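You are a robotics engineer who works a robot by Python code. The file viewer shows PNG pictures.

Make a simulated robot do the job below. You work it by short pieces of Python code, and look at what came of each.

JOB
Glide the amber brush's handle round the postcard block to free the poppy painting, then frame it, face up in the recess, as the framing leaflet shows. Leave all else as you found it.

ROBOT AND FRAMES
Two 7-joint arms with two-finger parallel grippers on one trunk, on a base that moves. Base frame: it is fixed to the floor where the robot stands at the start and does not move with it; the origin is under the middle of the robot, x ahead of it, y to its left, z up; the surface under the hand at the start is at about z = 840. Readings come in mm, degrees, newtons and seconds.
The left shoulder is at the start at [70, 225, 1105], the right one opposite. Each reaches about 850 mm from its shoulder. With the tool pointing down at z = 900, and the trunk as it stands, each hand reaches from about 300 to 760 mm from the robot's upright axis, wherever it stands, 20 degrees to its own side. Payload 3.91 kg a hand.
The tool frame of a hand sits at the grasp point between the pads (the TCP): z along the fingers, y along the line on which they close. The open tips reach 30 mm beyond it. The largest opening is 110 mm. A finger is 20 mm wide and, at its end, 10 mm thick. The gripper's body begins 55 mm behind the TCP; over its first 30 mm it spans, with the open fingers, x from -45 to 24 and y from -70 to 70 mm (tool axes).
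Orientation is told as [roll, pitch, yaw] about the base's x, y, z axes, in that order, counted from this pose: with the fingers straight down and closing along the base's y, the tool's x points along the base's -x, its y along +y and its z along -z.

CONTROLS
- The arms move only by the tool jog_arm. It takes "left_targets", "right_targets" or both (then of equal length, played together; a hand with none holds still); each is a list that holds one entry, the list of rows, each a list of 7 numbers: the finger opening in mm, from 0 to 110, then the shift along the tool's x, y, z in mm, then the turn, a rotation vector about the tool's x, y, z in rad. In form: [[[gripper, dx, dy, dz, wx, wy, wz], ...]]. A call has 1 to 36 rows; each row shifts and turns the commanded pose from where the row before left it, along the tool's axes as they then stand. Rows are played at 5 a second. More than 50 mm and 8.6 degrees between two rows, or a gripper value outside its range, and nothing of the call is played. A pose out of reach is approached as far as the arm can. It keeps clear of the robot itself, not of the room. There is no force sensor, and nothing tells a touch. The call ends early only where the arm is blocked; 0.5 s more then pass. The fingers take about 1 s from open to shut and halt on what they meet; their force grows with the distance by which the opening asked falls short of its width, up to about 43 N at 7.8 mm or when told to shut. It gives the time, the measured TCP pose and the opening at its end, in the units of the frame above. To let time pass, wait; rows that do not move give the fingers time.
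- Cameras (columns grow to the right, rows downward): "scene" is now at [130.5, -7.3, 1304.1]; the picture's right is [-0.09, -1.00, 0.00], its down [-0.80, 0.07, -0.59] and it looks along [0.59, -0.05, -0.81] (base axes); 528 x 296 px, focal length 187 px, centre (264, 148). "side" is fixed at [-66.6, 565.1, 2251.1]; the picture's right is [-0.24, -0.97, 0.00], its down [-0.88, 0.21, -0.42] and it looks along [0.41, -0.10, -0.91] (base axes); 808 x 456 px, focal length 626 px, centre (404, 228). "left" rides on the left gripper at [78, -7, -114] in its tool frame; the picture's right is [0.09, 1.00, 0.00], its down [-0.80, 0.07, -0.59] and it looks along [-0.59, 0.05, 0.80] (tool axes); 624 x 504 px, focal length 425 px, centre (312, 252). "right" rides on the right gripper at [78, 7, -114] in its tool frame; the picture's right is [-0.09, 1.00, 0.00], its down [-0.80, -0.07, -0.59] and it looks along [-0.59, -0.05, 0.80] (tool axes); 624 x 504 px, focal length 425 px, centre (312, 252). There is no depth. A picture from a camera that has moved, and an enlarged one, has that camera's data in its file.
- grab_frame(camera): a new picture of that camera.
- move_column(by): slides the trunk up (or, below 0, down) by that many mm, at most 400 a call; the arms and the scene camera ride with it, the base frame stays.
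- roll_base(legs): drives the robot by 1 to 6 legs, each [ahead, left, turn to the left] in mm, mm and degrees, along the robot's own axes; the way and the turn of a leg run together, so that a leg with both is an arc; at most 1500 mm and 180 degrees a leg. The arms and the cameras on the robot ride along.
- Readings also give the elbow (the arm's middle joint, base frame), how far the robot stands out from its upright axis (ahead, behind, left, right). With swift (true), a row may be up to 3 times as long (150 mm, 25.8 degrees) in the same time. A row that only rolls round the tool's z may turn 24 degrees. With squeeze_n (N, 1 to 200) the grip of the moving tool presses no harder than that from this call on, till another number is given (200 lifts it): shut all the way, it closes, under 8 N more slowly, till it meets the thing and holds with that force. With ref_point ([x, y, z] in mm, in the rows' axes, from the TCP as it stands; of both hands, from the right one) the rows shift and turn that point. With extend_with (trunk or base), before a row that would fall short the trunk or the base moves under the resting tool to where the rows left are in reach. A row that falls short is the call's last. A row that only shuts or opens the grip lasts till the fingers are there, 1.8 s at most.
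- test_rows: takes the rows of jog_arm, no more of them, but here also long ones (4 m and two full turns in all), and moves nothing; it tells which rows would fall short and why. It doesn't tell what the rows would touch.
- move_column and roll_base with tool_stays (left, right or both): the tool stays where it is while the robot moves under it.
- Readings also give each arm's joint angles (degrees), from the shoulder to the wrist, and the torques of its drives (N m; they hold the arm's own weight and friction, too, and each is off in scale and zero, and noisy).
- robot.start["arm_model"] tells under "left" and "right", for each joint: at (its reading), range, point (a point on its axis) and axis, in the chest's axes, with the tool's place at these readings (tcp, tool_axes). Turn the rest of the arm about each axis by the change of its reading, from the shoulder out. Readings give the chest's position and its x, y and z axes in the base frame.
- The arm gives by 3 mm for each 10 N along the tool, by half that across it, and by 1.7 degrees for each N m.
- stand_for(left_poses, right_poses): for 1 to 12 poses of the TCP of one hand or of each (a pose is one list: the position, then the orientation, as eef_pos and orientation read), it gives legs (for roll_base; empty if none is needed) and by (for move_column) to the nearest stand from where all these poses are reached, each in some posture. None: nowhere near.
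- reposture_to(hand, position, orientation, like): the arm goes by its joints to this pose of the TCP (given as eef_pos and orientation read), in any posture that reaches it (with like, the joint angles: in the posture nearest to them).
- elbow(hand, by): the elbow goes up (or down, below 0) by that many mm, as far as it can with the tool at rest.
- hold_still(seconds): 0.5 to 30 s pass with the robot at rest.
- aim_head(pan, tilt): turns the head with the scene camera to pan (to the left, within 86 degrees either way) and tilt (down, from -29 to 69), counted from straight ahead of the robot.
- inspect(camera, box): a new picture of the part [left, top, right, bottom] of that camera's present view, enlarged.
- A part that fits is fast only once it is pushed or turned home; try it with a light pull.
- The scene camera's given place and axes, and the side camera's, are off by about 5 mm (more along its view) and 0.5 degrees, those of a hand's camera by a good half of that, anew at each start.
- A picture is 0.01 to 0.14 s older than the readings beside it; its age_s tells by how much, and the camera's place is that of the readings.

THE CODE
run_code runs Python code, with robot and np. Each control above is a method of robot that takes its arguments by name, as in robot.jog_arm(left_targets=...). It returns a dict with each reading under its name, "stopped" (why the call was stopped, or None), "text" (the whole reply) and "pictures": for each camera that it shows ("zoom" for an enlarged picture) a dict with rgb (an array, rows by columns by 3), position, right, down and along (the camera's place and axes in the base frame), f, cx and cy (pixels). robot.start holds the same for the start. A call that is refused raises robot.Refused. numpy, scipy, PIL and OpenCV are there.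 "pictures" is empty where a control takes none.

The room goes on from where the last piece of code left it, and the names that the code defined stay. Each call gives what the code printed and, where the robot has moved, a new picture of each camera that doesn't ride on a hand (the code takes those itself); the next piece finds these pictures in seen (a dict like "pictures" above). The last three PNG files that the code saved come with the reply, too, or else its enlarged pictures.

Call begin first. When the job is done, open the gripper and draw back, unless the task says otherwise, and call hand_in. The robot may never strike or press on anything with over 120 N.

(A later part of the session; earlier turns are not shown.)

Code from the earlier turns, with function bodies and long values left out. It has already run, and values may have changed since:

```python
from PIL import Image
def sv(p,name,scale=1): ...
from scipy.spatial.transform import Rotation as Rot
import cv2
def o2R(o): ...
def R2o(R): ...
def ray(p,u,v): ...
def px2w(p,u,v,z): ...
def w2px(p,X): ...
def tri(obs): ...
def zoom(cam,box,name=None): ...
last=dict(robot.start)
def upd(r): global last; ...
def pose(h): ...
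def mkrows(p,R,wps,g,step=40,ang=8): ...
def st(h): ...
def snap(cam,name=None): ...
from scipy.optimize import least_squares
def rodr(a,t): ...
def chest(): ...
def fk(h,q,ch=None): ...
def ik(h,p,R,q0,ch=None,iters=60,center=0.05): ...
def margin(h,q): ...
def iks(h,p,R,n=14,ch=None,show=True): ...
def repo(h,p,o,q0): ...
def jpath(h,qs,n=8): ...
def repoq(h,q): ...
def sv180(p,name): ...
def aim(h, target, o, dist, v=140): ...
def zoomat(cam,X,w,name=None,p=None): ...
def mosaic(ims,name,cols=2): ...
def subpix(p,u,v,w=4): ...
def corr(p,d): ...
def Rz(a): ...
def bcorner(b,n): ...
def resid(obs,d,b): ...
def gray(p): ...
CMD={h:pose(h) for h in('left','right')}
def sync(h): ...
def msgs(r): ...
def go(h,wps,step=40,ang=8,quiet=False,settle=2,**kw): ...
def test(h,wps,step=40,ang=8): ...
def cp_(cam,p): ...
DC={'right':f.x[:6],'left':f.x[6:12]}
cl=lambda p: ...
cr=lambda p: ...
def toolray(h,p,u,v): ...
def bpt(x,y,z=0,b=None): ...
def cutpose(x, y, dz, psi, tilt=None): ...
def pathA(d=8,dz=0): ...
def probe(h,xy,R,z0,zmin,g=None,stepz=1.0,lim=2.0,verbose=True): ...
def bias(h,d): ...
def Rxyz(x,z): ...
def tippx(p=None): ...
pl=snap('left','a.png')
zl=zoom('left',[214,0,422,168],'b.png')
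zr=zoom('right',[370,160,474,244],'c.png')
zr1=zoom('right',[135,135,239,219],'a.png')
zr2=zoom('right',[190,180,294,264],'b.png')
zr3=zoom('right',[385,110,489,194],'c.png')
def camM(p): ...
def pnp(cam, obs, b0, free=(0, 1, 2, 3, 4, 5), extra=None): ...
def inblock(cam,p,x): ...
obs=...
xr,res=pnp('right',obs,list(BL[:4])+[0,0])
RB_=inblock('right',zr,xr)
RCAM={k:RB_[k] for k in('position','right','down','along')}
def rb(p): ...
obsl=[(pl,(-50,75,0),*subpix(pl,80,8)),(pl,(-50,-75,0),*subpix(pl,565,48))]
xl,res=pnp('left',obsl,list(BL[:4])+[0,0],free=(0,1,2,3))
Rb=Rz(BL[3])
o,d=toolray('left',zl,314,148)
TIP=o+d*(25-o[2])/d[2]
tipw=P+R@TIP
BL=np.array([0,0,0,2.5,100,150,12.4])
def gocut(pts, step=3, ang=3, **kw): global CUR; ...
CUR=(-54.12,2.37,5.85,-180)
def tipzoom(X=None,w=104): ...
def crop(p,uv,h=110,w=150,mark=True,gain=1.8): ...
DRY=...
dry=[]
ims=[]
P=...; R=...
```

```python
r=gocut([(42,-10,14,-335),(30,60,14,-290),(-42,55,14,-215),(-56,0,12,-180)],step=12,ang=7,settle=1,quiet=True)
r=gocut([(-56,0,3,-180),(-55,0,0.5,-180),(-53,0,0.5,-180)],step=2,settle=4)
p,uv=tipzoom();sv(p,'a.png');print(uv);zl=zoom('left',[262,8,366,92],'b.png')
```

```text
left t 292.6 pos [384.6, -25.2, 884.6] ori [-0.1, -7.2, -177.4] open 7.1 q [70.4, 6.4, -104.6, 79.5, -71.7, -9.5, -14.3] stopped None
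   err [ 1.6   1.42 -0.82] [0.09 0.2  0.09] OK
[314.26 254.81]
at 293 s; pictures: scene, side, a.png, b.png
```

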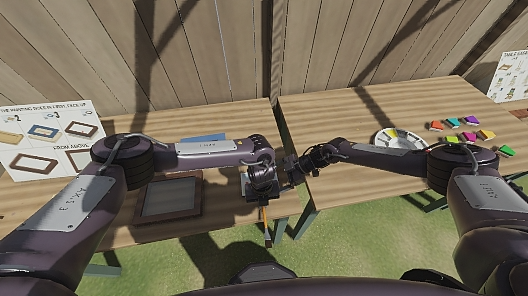

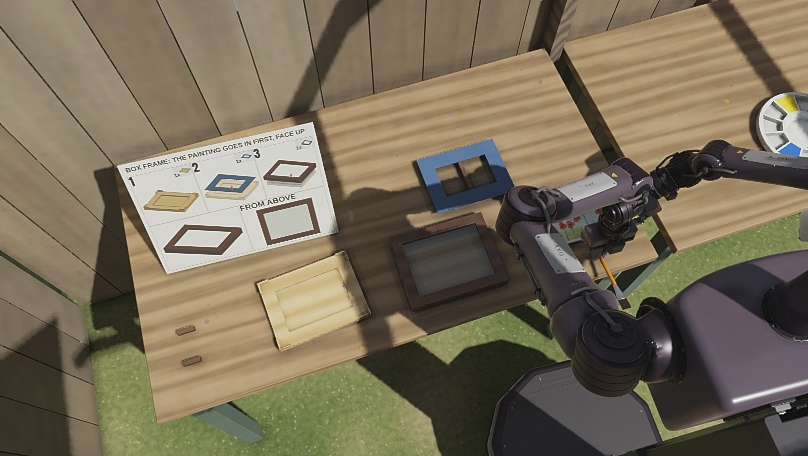

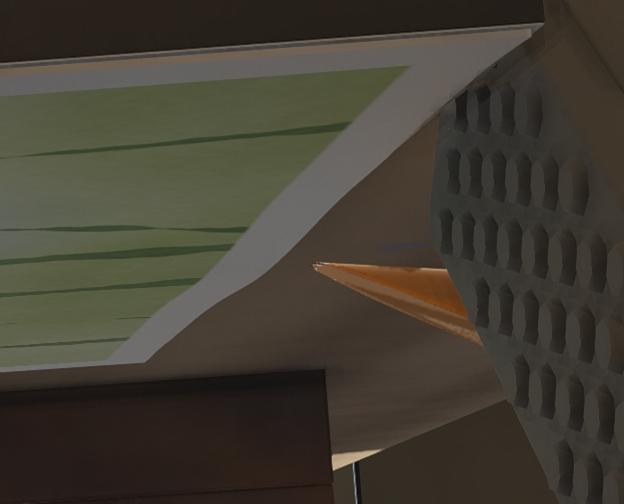

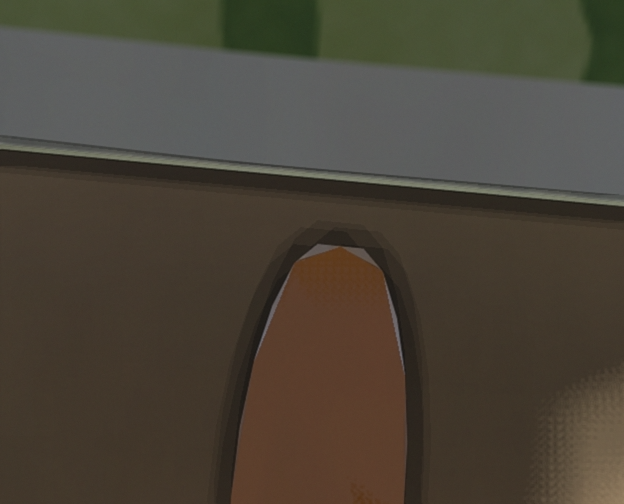

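```python
def lefty():
    pl=snap('left');q=cl(pl);Rb=Rz(BL[3])
    return pl
r=gocut([(-53,0,-0.3,-180)],settle=4)
p,uv=tipzoom();Image.fromarray(crop(p,uv,84,104,False)).resize((624,504),Image.LANCZOS).save('a.png');print(uv)
pl=snap('left','b.png');zl=zoom('left',[262,8,366,92])
test('left',[cutpose(*w_) for w_ in [(-42,0,0,-180),(-42,55,0,-185),(-42,67,0,-225),(-25,67,0,-262),(28,67,0,-270),(42,67,0,-312),(42,50,0,-335),(42,-10,0,-335)]])
```

```text
left t 293.7 pos [383.7, -24.5, 884.8] ori [-0.1, -7.2, -177.4] open 7.1 q [70.3, 6.4, -104.6, 79.4, -71.6, -9.5, -14.4] stopped None
   err [0.7  2.12 0.18] [0.09 0.2  0.09] OK
[313.51 251.06]
every row is in reach
at 294 s; pictures: scene, side, a.png, b.png
```

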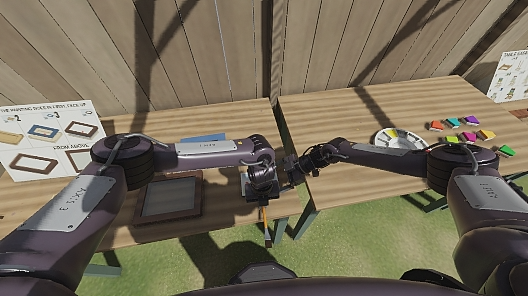

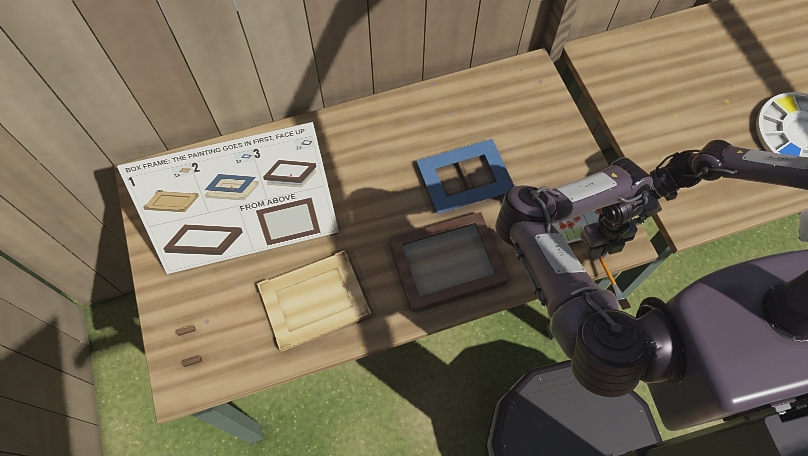

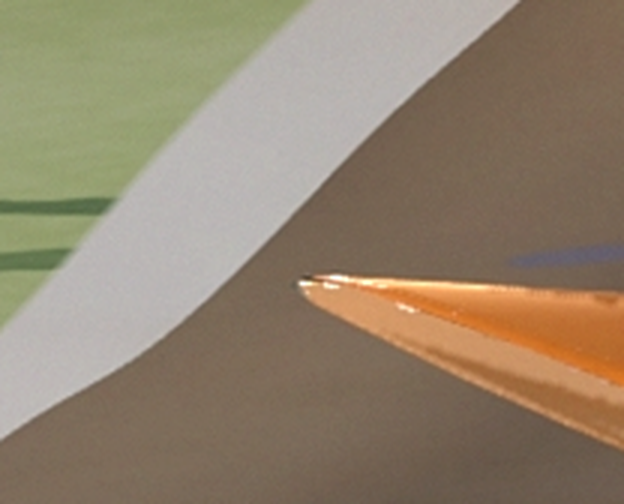

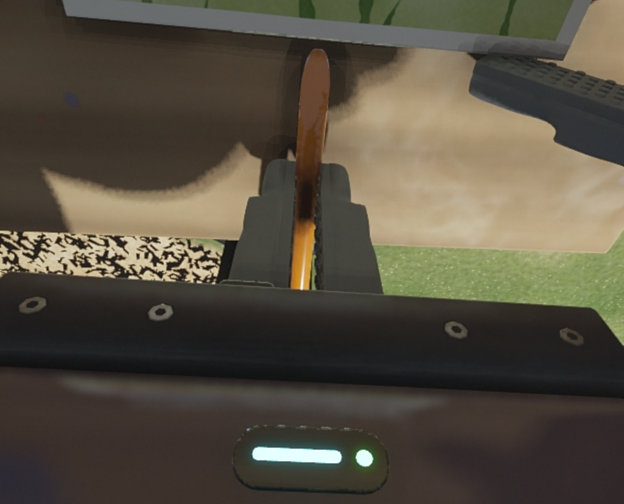

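```python
ims=[];iml=[]
for x in (-51.5,-49.5,-47.5):
    r=gocut([(x,0.5,-0.6,-180)],step=1,settle=3,quiet=True)
    p,uv=tipzoom(np.array([-50,0,0]));ims.append(cv2.resize(crop(p,uv,70,104,False),None,fx=2,fy=2,interpolation=cv2.INTER_CUBIC))
    zl=zoom('left',[262,8,366,92]);iml.append(cv2.resize(np.clip(zl['rgb'][:420]*1.6,0,255).astype(np.uint8),(416,280)));print(x,last['left_eef_pos'])
mosaic(ims+iml,'a.png',3)
```

```text
-51.5 [385.5, -24.8, 883.5]
-49.5 [386.9, -24.8, 883.4]
-47.5 [387.0, -24.7, 883.6]
at 297 s; pictures: scene, side, a.png
```

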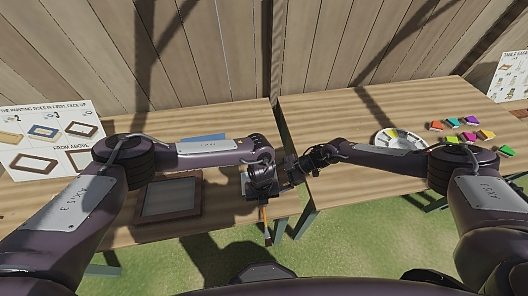

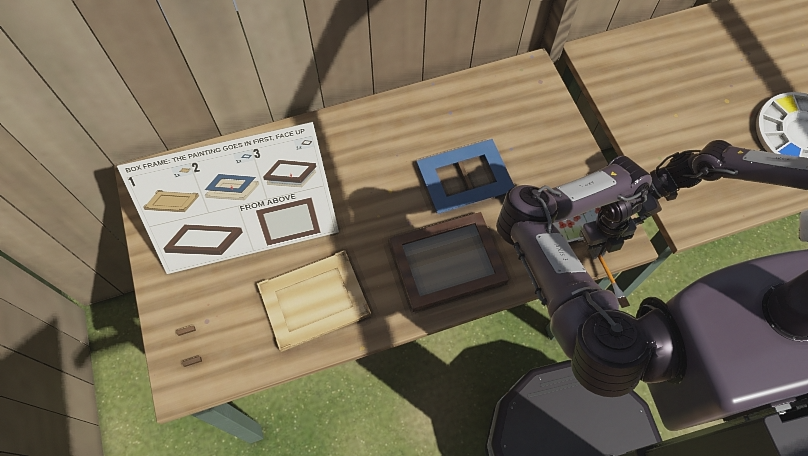

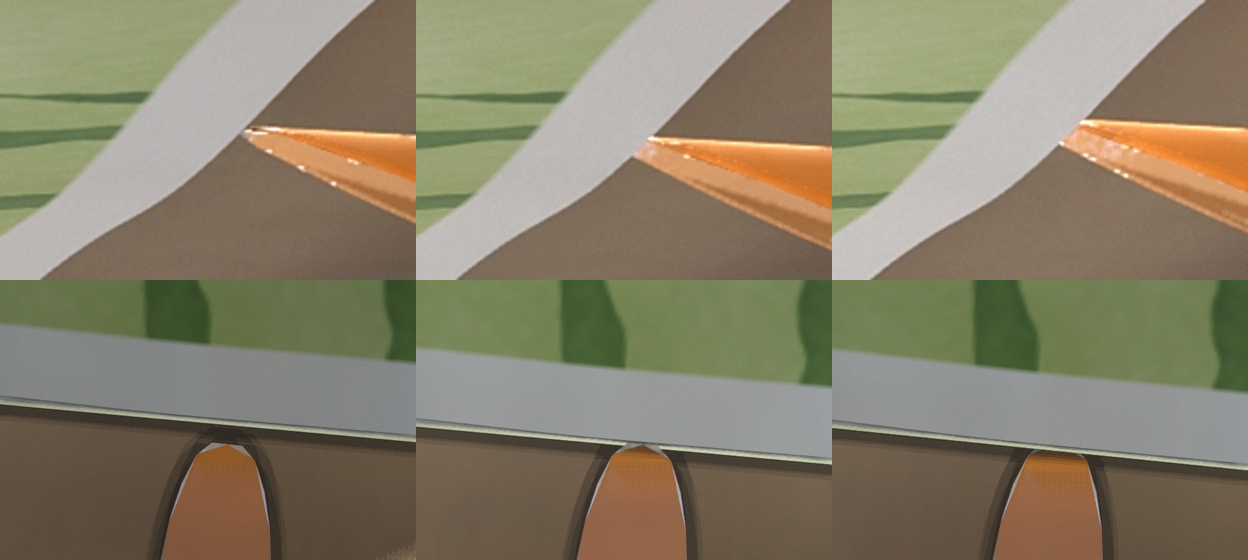

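```python
ims=[];iml=[]
def look(X=np.array([-50,0,0])):
    p,uv=tipzoom(np.array(X));ims.append(cv2.resize(crop(p,uv,70,104,True),None,fx=2,fy=2,interpolation=cv2.INTER_CUBIC))
    zl=zoom('left',[262,8,366,92]);iml.append(cv2.resize(np.clip(zl['rgb'][:420]*1.6,0,255).astype(np.uint8),(416,280)));print(CUR,last['left_eef_pos'])
for w_ in ((-52,0.5,-0.6,-180),(-52,0.5,0.2,-180),(-50.5,0.5,0.2,-180)):
    r=gocut([w_],step=1.5,settle=3,quiet=True);look()
mosaic(ims+iml,'a.png',3)
```

```text
(np.float64(-52.0), np.float64(0.5), np.float64(-0.6), np.float64(-180.0)) [384.0, -25.9, 881.9]
(np.float64(-52.0), np.float64(0.5), np.float64(0.2), np.float64(-180.0)) [384.6, -24.2, 883.6]
(np.float64(-50.5), np.float64(0.5), np.float64(0.2), np.float64(-180.0)) [386.3, -25.3, 882.8]
at 300 s; pictures: scene, side, a.png
```

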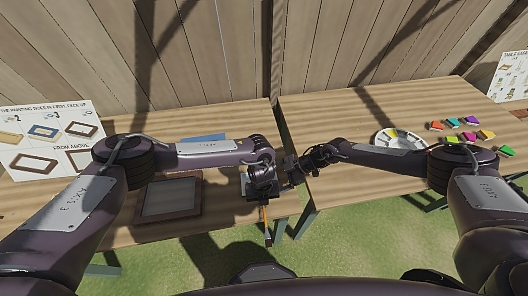

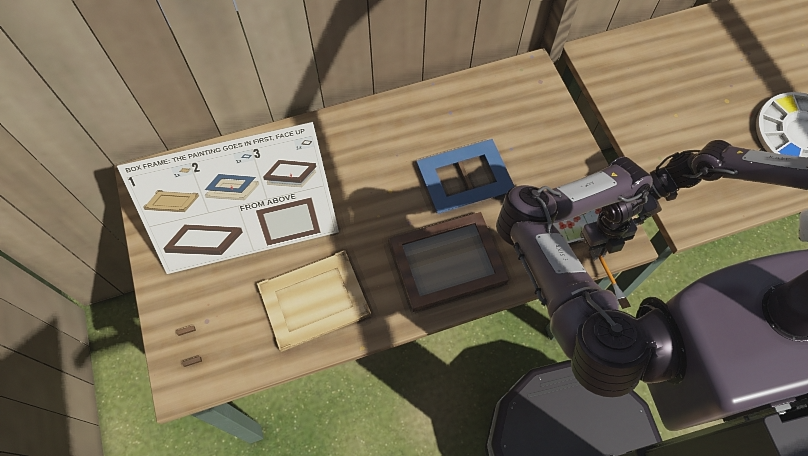

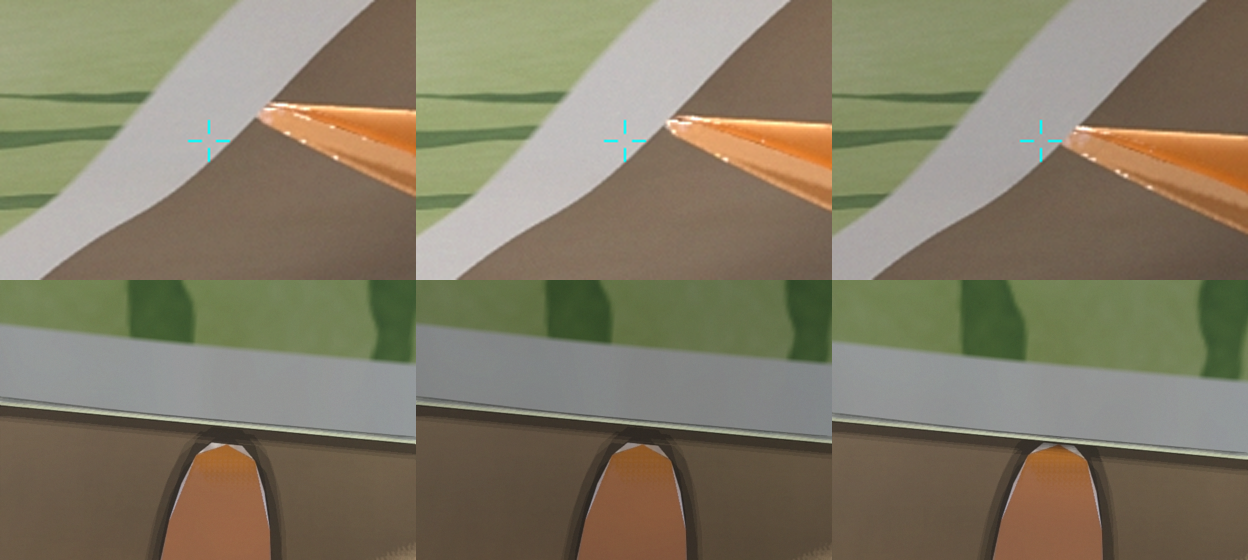

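```python
ims=[];iml=[]
for w_ in ((-51,1.5,0.9,-180),(-50.3,1.5,0.9,-180)):
    r=gocut([w_],step=1.5,settle=3,quiet=True);look()
mosaic(ims+iml,'a.png',2)
```

```text
(np.float64(-51.0), np.float64(1.5), np.float64(0.9), np.float64(-180.0)) [385.5, -24.1, 883.6]
(np.float64(-50.3), np.float64(1.5), np.float64(0.9), np.float64(-180.0)) [385.7, -23.9, 882.9]
at 302 s; pictures: scene, side, a.png
```

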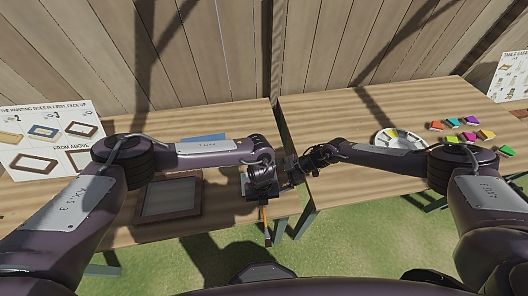

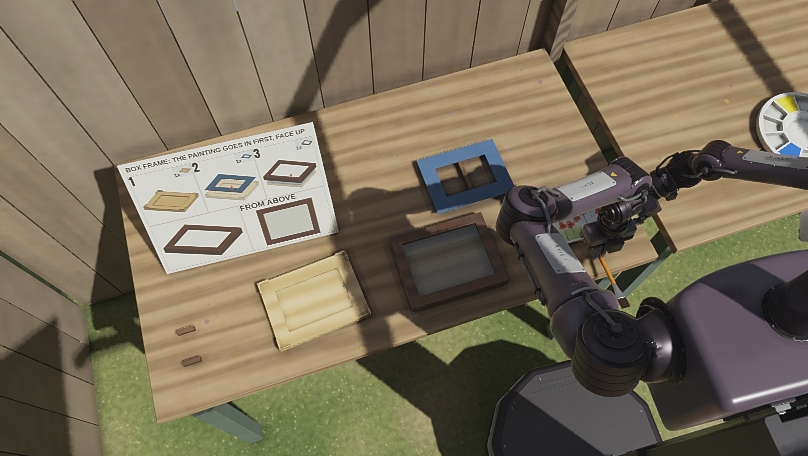

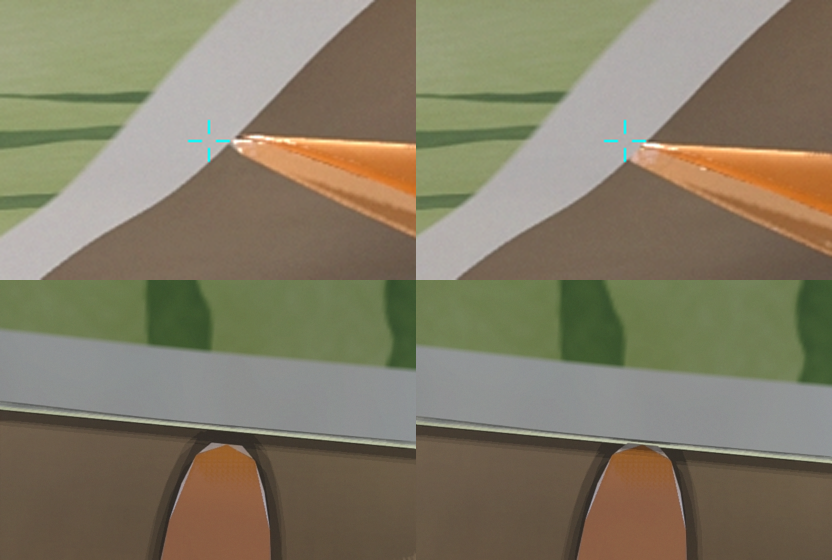

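```python
ims=[];iml=[]
for w_ in ((-49,1.5,1.0,-180),(-47.5,1.5,1.0,-180)):
    r=gocut([w_],step=0.8,settle=3,quiet=True);look()
mosaic(ims+iml,'a.png',2)
```

```text
(np.float64(-49.0), np.float64(1.5), np.float64(1.0), np.float64(-180.0)) [387.8, -23.5, 884.9]
(np.float64(-47.5), np.float64(1.5), np.float64(1.0), np.float64(-180.0)) [389.2, -23.0, 883.7]
at 304 s; pictures: scene, side, a.png
```

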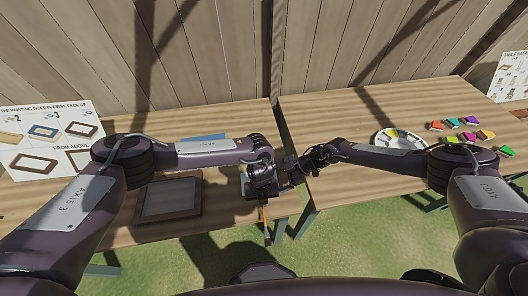

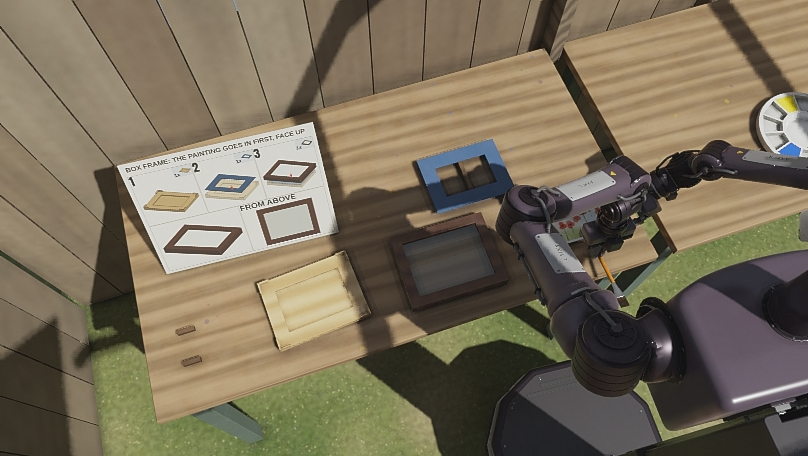

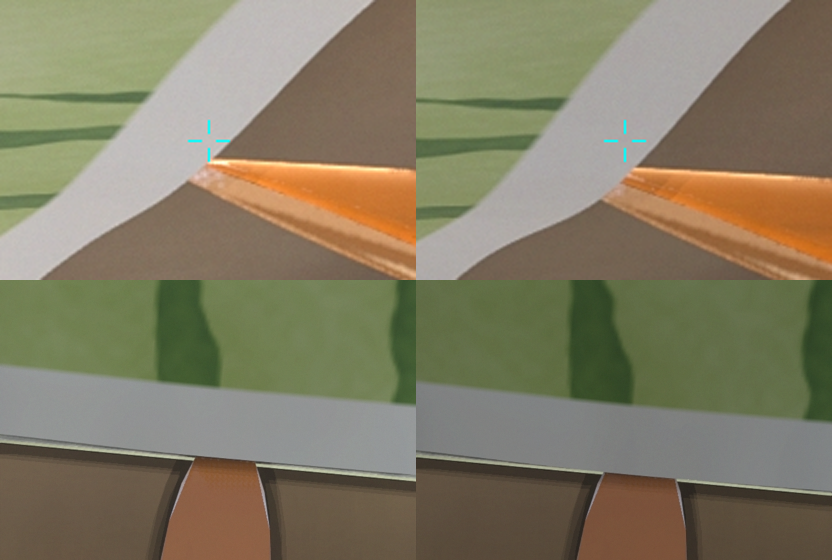

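```python
ims=[];iml=[]
for w_ in ((-45,1.5,0.6,-180),(-42,1.5,0.3,-180)):
    r=gocut([w_],step=0.8,settle=3,quiet=True);look()
mosaic(ims+iml,'a.png',2)
zr=zoom('right',[300,150,480,295],'b.png');pl=snap('left','c.png')
```

```text
(np.float64(-45.0), np.float64(1.5), np.float64(0.6), np.float64(-180.0)) [392.4, -22.5, 884.3]
(np.float64(-42.0), np.float64(1.5), np.float64(0.3), np.float64(-180.0)) [396.0, -24.5, 883.2]
at 307 s; pictures: scene, side, a.png, b.png, c.png
```

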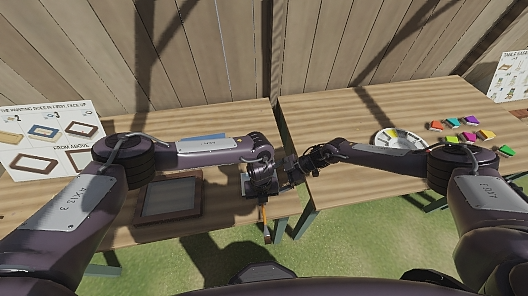

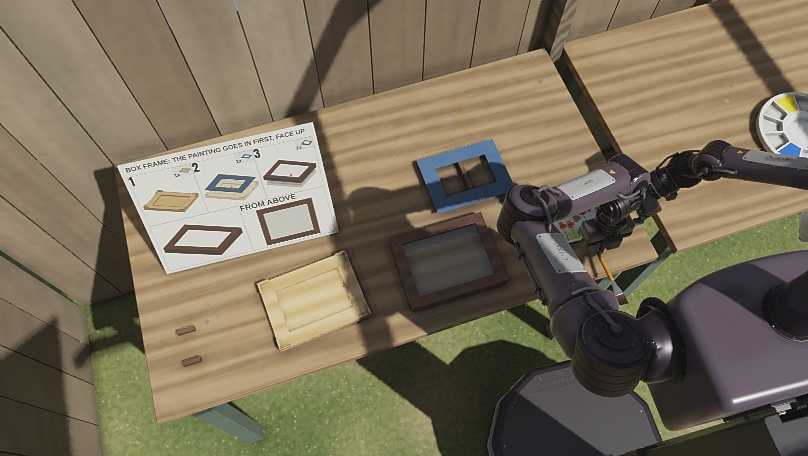

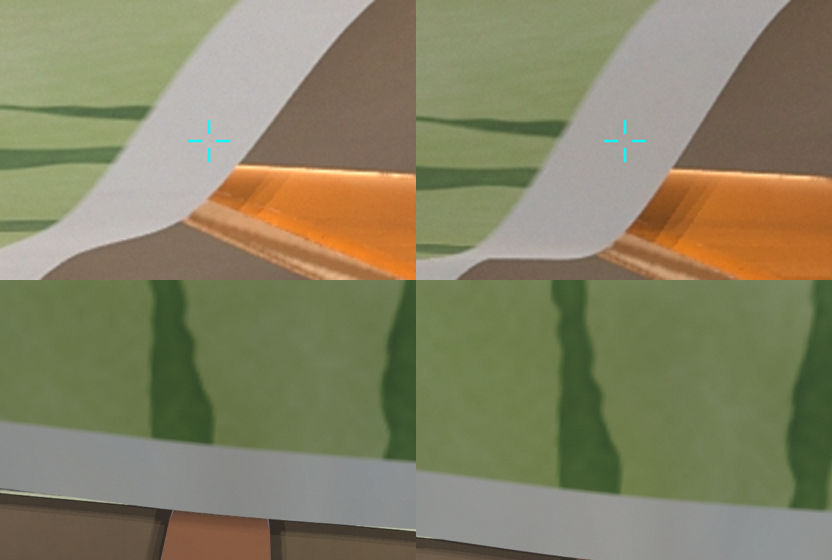

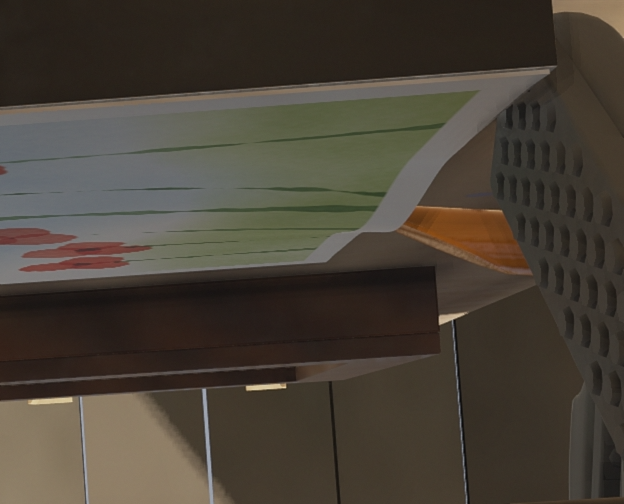

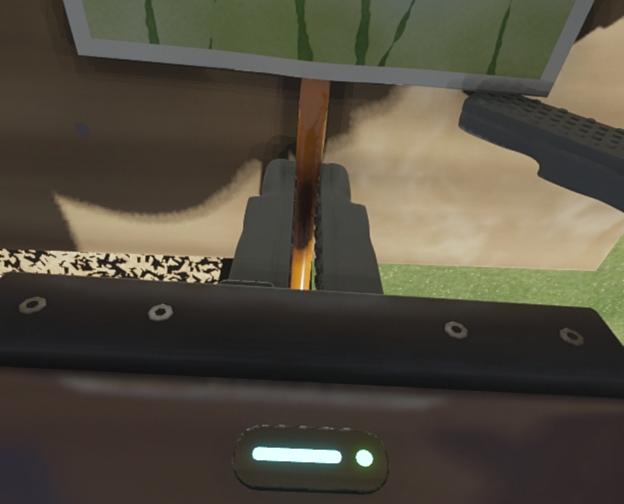

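```python
def view2(n1='a.png',n2='b.png'):
    zr=zoom('right',[190,140,480,290]);im=np.clip(zr['rgb']*1.5,0,255).astype(np.uint8)[::-1,::-1];Image.fromarray(im).save(n1)
    pl=snap('left');Image.fromarray(np.clip(pl['rgb'][:260]*1.4,0,255).astype(np.uint8)).save(n2)
    print('L',last['left_eef_pos'],last['left_opening'],'R',last['right_eef_pos'],last['right_orientation'],last['right_opening'],'torq',last['left_joint torques'])
r=gocut([(-42,42,0.3,-182)],step=2,settle=2)
view2();zoom('scene',[220,160,308,225],'c.png');
```

```text
left t 311.8 pos [392.6, 17.4, 883.8] ori [-0.2, -7.2, -179.1] open 7.1 q [71.3, 13.2, -105.2, 83.6, -71.0, -9.5, -18.8] stopped None
   err [ 0.49  0.02 -1.42] [0.2  0.2  0.38] OK
L [392.6, 17.4, 883.8] 7.1 R [485.0, -96.6, 869.7] [0.0, -50.6, 92.3] 99.6 torq [17.51, -1.99, 7.42, 1.72, -0.16, 0.2, -0.06]
at 312 s; pictures: scene, side, a.png, b.png, c.png
```

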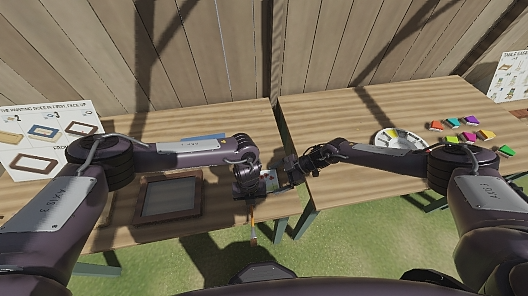

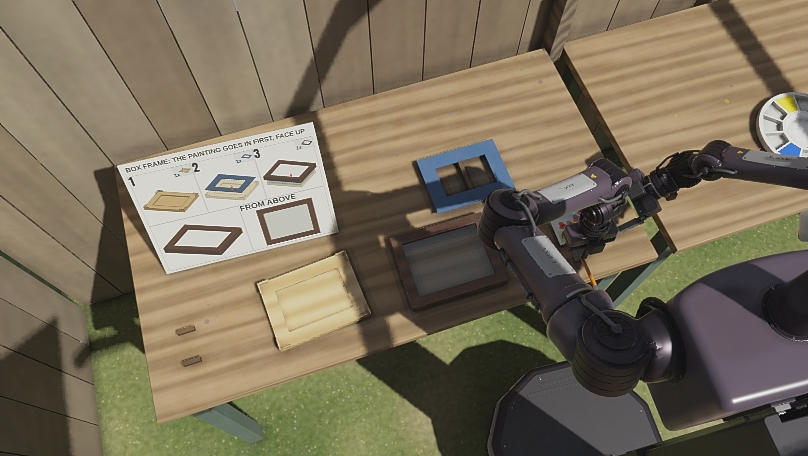

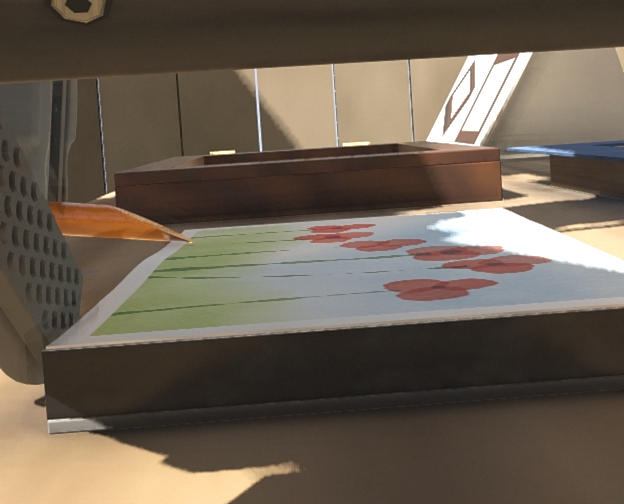

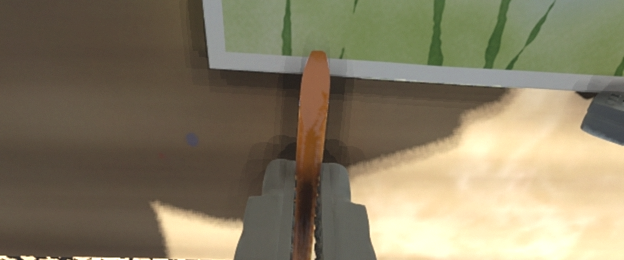

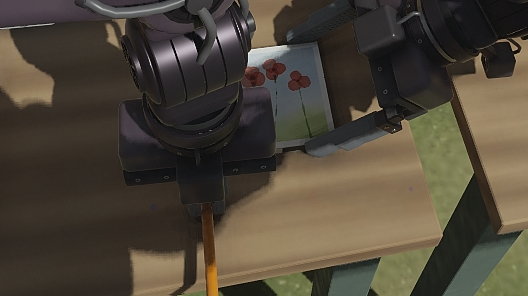

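```python
p,uv=tipzoom();Image.fromarray(np.clip(p['rgb']*1.5,0,255).astype(np.uint8)).save('a.png');print(uv)
zl=zoom('left',[290,10,498,178]);Image.fromarray(np.clip(zl['rgb']*1.5,0,255).astype(np.uint8)).save('b.png')
zl2=zoom('left',[190,10,398,178]);Image.fromarray(np.clip(zl2['rgb']*1.5,0,255).astype(np.uint8)).save('c.png')
```

```text
[312.38 250.15]
at 312 s; pictures: a.png, b.png, c.png
```

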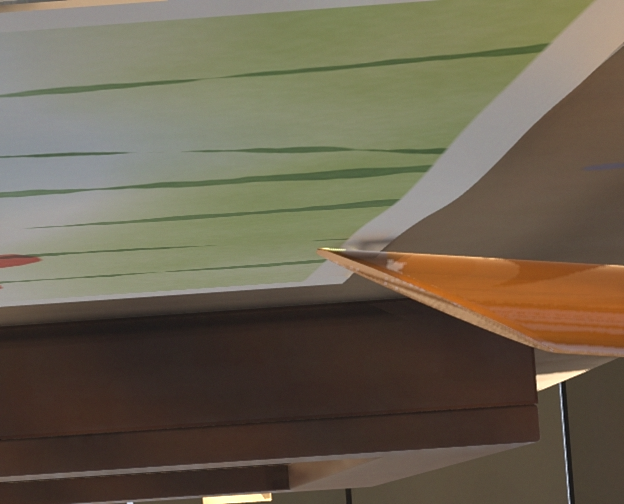

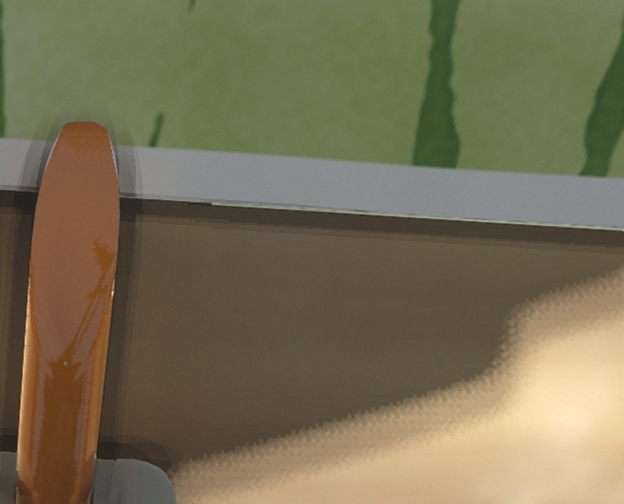

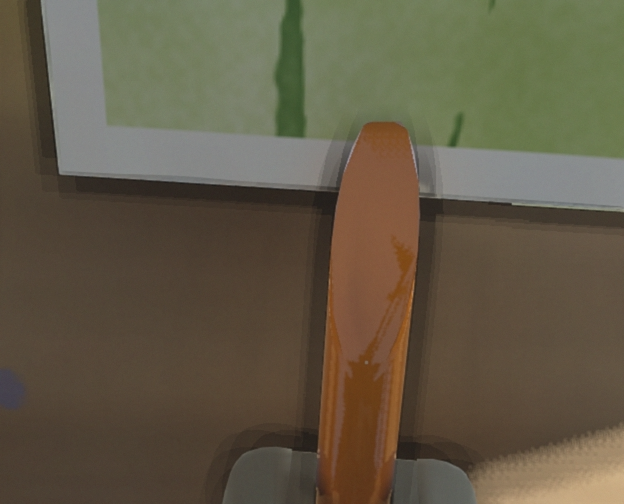

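```python
ims=[];iml=[]
def look2():
    p=rb(zoom('right',[345,170,449,254]));ims.append(cv2.resize(np.clip(p['rgb'][100:400,100:]*1.5,0,255).astype(np.uint8),(416,238)))
    zl=zoom('left',[214,10,422,178]);iml.append(cv2.resize(np.clip(zl['rgb'][40:330]*1.5,0,255).astype(np.uint8),(416,193)));print(np.array(CUR),last['left_eef_pos'],last['left_joint torques'])
def show2(name='a.png'):
    mosaic([np.vstack([a,b]) for a,b in zip(ims,iml)],name,3)
for y in (34,28,22,14,6):
    r=gocut([(-42,y,0.3,-180)],step=2,settle=2,quiet=True);look2()
show2()
```

```text
[ -42.    34.     0.3 -180. ] [392.9, 8.8, 883.1] [17.63, -1.63, 7.36, 2.13, -0.03, 0.18, -0.11]
[ -42.    28.     0.3 -180. ] [393.0, 1.5, 884.8] [17.52, -2.19, 7.57, 1.46, -0.07, 0.12, -0.04]
[ -42.    22.     0.3 -180. ] [394.2, -3.8, 882.5] [16.4, -1.66, 7.29, 2.29, 0.23, 0.29, -0.12]
[ -42.    14.     0.3 -180. ] [393.6, -10.8, 884.3] [18.17, -1.57, 7.61, 2.11, -0.19, 0.26, -0.11]
[ -42.     6.     0.3 -180. ] [393.6, -19.4, 883.7] [17.84, -1.84, 7.45, 2.1, -0.01, 0.14, -0.07]
at 318 s; pictures: scene, side, a.png
```

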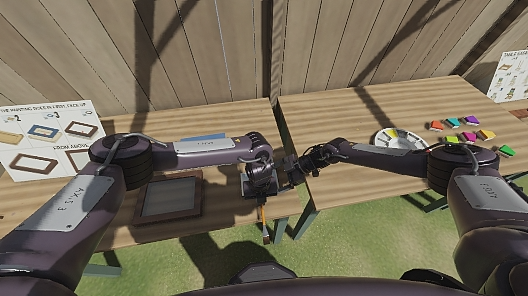

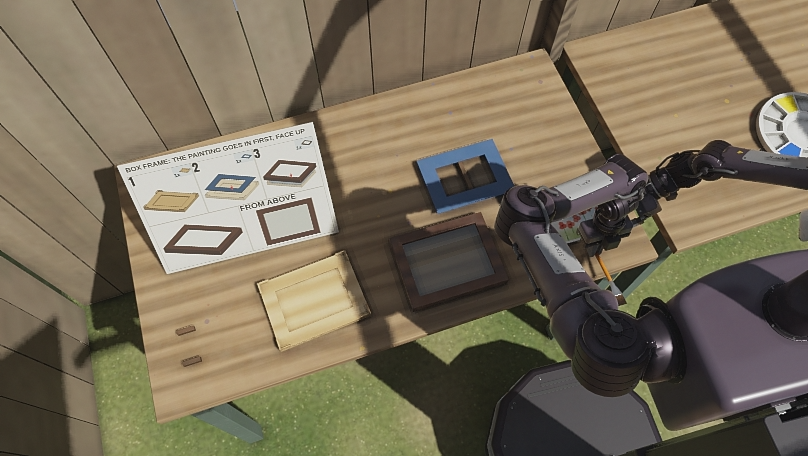

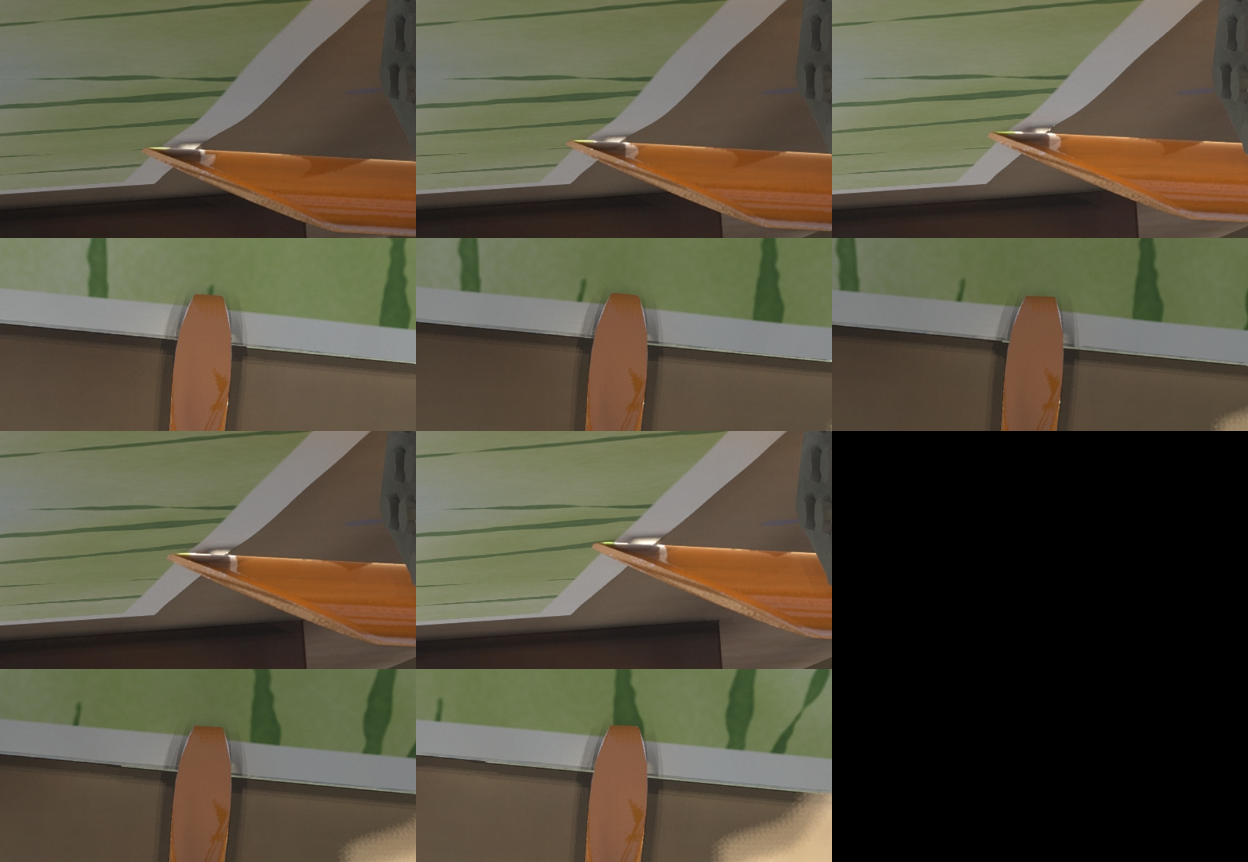

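```python
r=gocut([(-42,6,3,-180),(-53,1.5,3,-180),(-53,1.5,0.5,-180)],step=2,settle=2,quiet=True)
ims=[];iml=[]
for w_ in ((-51.5,1.5,0.5,-180),(-50.5,1.5,0.5,-180)):
    r=gocut([w_],step=0.8,settle=3,quiet=True);look()
mosaic(ims+iml,'a.png',2)
```

```text
(np.float64(-51.5), np.float64(1.5), np.float64(0.5), np.float64(-180.0)) [386.4, -24.0, 884.7]
(np.float64(-50.5), np.float64(1.5), np.float64(0.5), np.float64(-180.0)) [385.4, -25.0, 884.3]
at 323 s; pictures: scene, side, a.png
```

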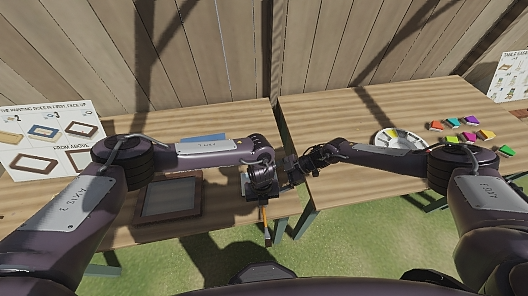

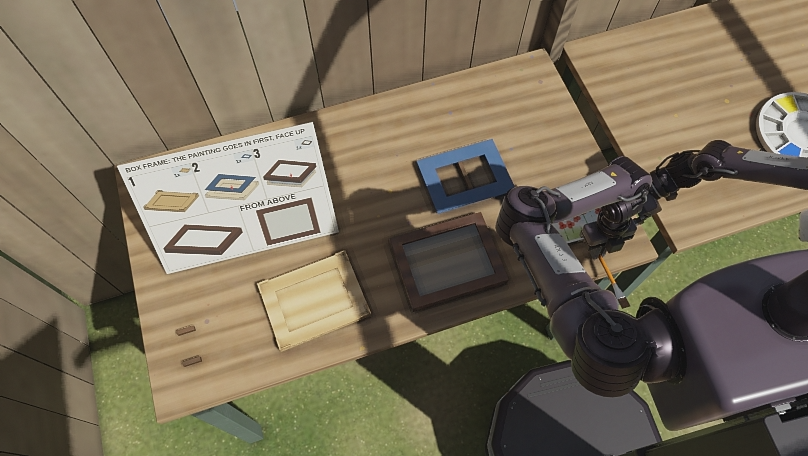

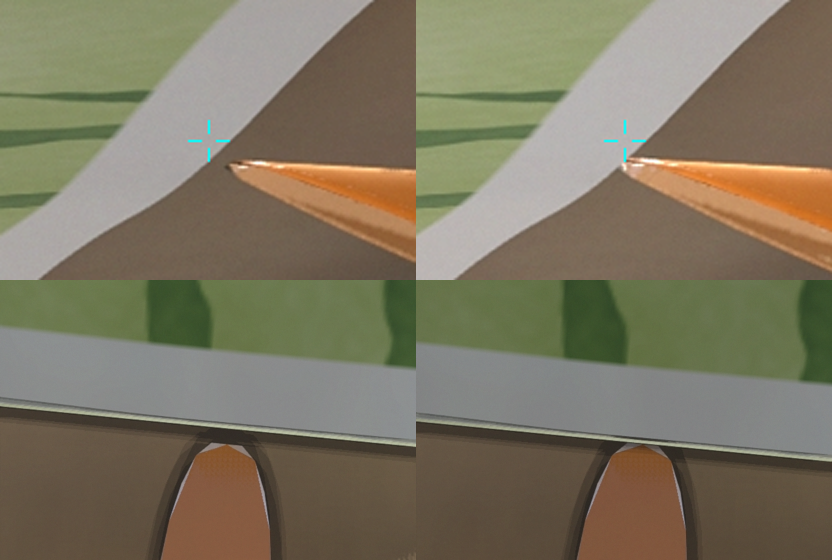

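```python
ims=[];iml=[]
for w_ in ((-49.3,1.5,0.2,-180),(-47,1.5,0.1,-180),(-44,1.5,-0.3,-180)):
    r=gocut([w_],step=0.8,settle=3,quiet=True);look()
mosaic(ims+iml,'a.png',3)
```

```text
(np.float64(-49.3), np.float64(1.5), np.float64(0.2), np.float64(-180.0)) [388.4, -25.0, 883.7]
(np.float64(-47.0), np.float64(1.5), np.float64(0.1), np.float64(-180.0)) [389.9, -24.3, 884.3]
(np.float64(-44.0), np.float64(1.5), np.float64(-0.3), np.float64(-180.0)) [392.1, -24.1, 883.5]
at 327 s; pictures: scene, side, a.png
```

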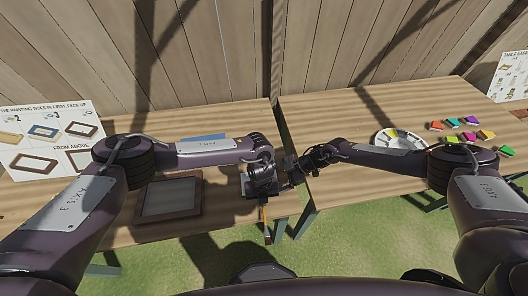

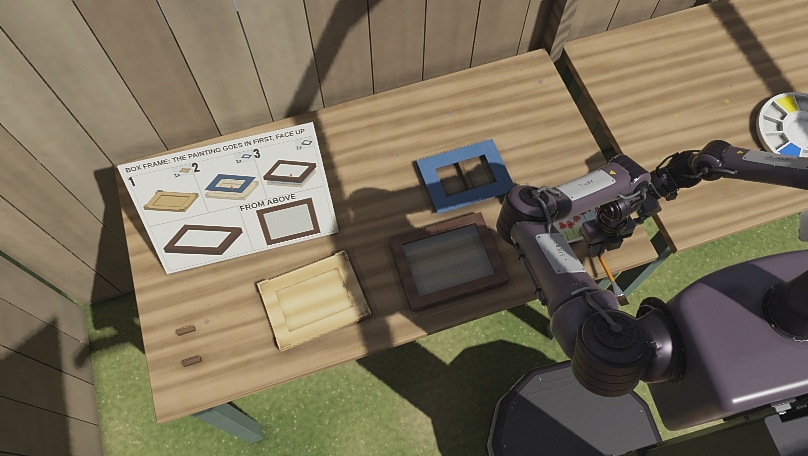

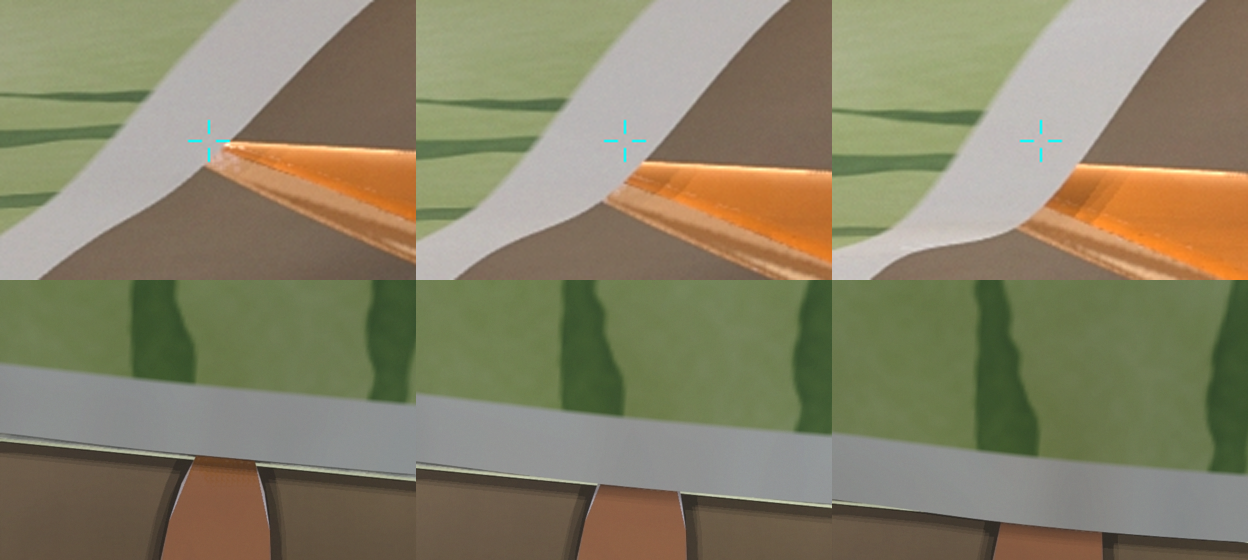

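```python
ims=[];iml=[]
r=gocut([(-40,1.5,-0.8,-180)],step=1,settle=2,quiet=True);look2()
for y in (10,16,20,24,28):
    r=gocut([(-40,y,-0.8,-180)],step=1.5,settle=2,quiet=True);look2()
show2()
```

```text
[ -40.     1.5   -0.8 -180. ] [395.7, -24.6, 884.4] [17.97, -1.77, 7.12, 1.0, 0.13, -0.23, -0.03]
[ -40.    10.    -0.8 -180. ] [396.2, -16.6, 883.9] [17.09, -0.57, 6.21, 0.51, -0.57, 0.06, -0.01]
[ -40.    16.    -0.8 -180. ] [395.7, -11.0, 884.0] [17.23, -1.09, 6.32, 0.65, -0.51, -0.02, 0.03]
[ -40.    20.    -0.8 -180. ] [396.5, -6.4, 883.6] [16.18, -1.84, 6.3, 1.15, -0.49, 0.16, 0.05]
[ -40.    24.    -0.8 -180. ] [394.7, -2.8, 882.4] [17.35, -0.01, 5.93, 0.72, -0.72, -0.01, 0.05]
[ -40.    28.    -0.8 -180. ] [396.1, 1.9, 883.5] [16.53, -1.55, 6.51, 1.34, -0.45, 0.19, 0.06]
at 334 s; pictures: scene, side, a.png
```

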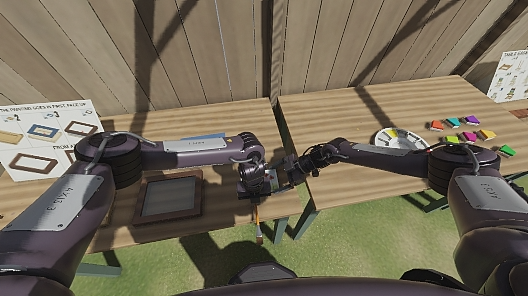

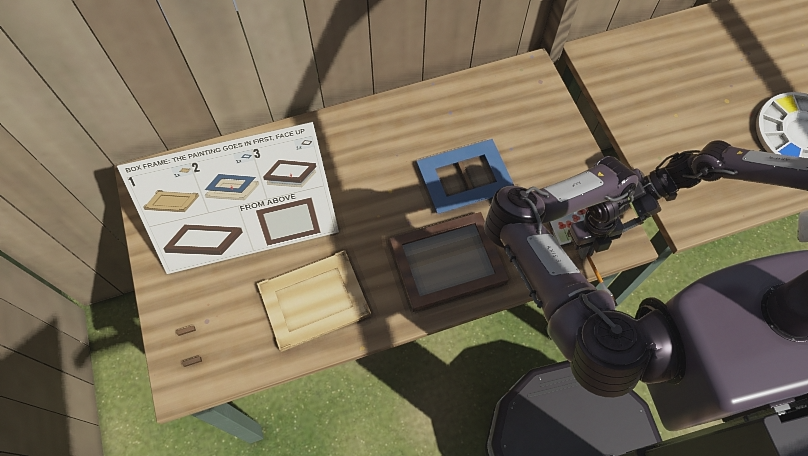

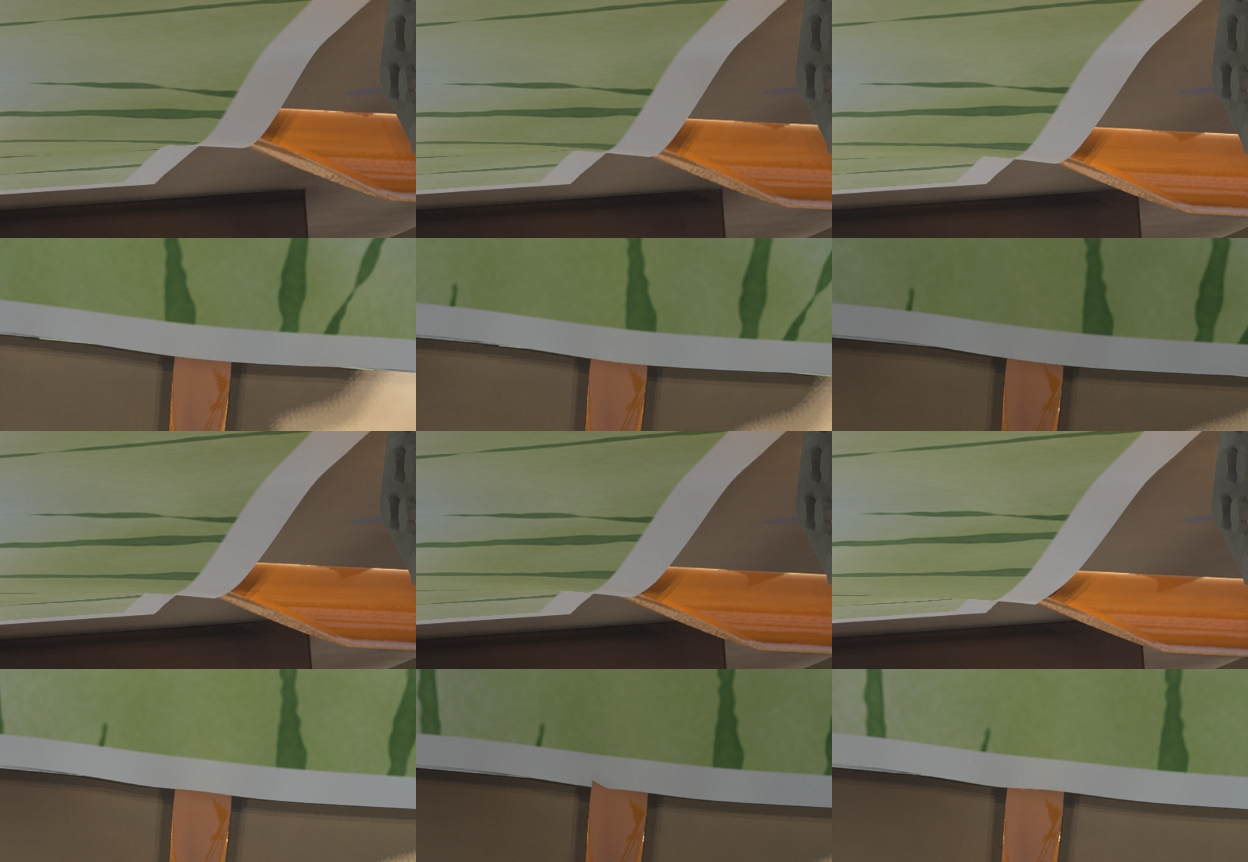

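```python
ims=[];iml=[]
for y in (32,36,42,48,54):
    r=gocut([(-40,y,-0.8,-180)],step=1.5,settle=2,quiet=True);look2()
show2();zoom('scene',[220,160,308,225],'c.png');
```

```text
[ -40.    32.    -0.8 -180. ] [394.7, 5.0, 883.2] [17.53, -0.47, 6.12, 0.65, -0.65, 0.03, -0.04]
[ -40.    36.    -0.8 -180. ] [394.6, 9.7, 882.9] [16.67, -1.64, 6.45, 1.36, -0.51, 0.18, 0.04]
[ -40.    42.    -0.8 -180. ] [395.5, 16.6, 882.5] [18.01, -1.91, 7.49, 1.11, -0.14, 0.09, -0.06]
[ -40.    48.    -0.8 -180. ] [395.3, 23.0, 883.9] [17.02, -0.87, 7.05, 1.97, 0.01, 0.18, -0.06]
[ -40.    54.    -0.8 -180. ] [394.3, 29.0, 883.8] [17.73, -1.34, 7.49, 1.88, -0.09, 0.15, -0.04]
at 341 s; pictures: scene, side, a.png, c.png
```

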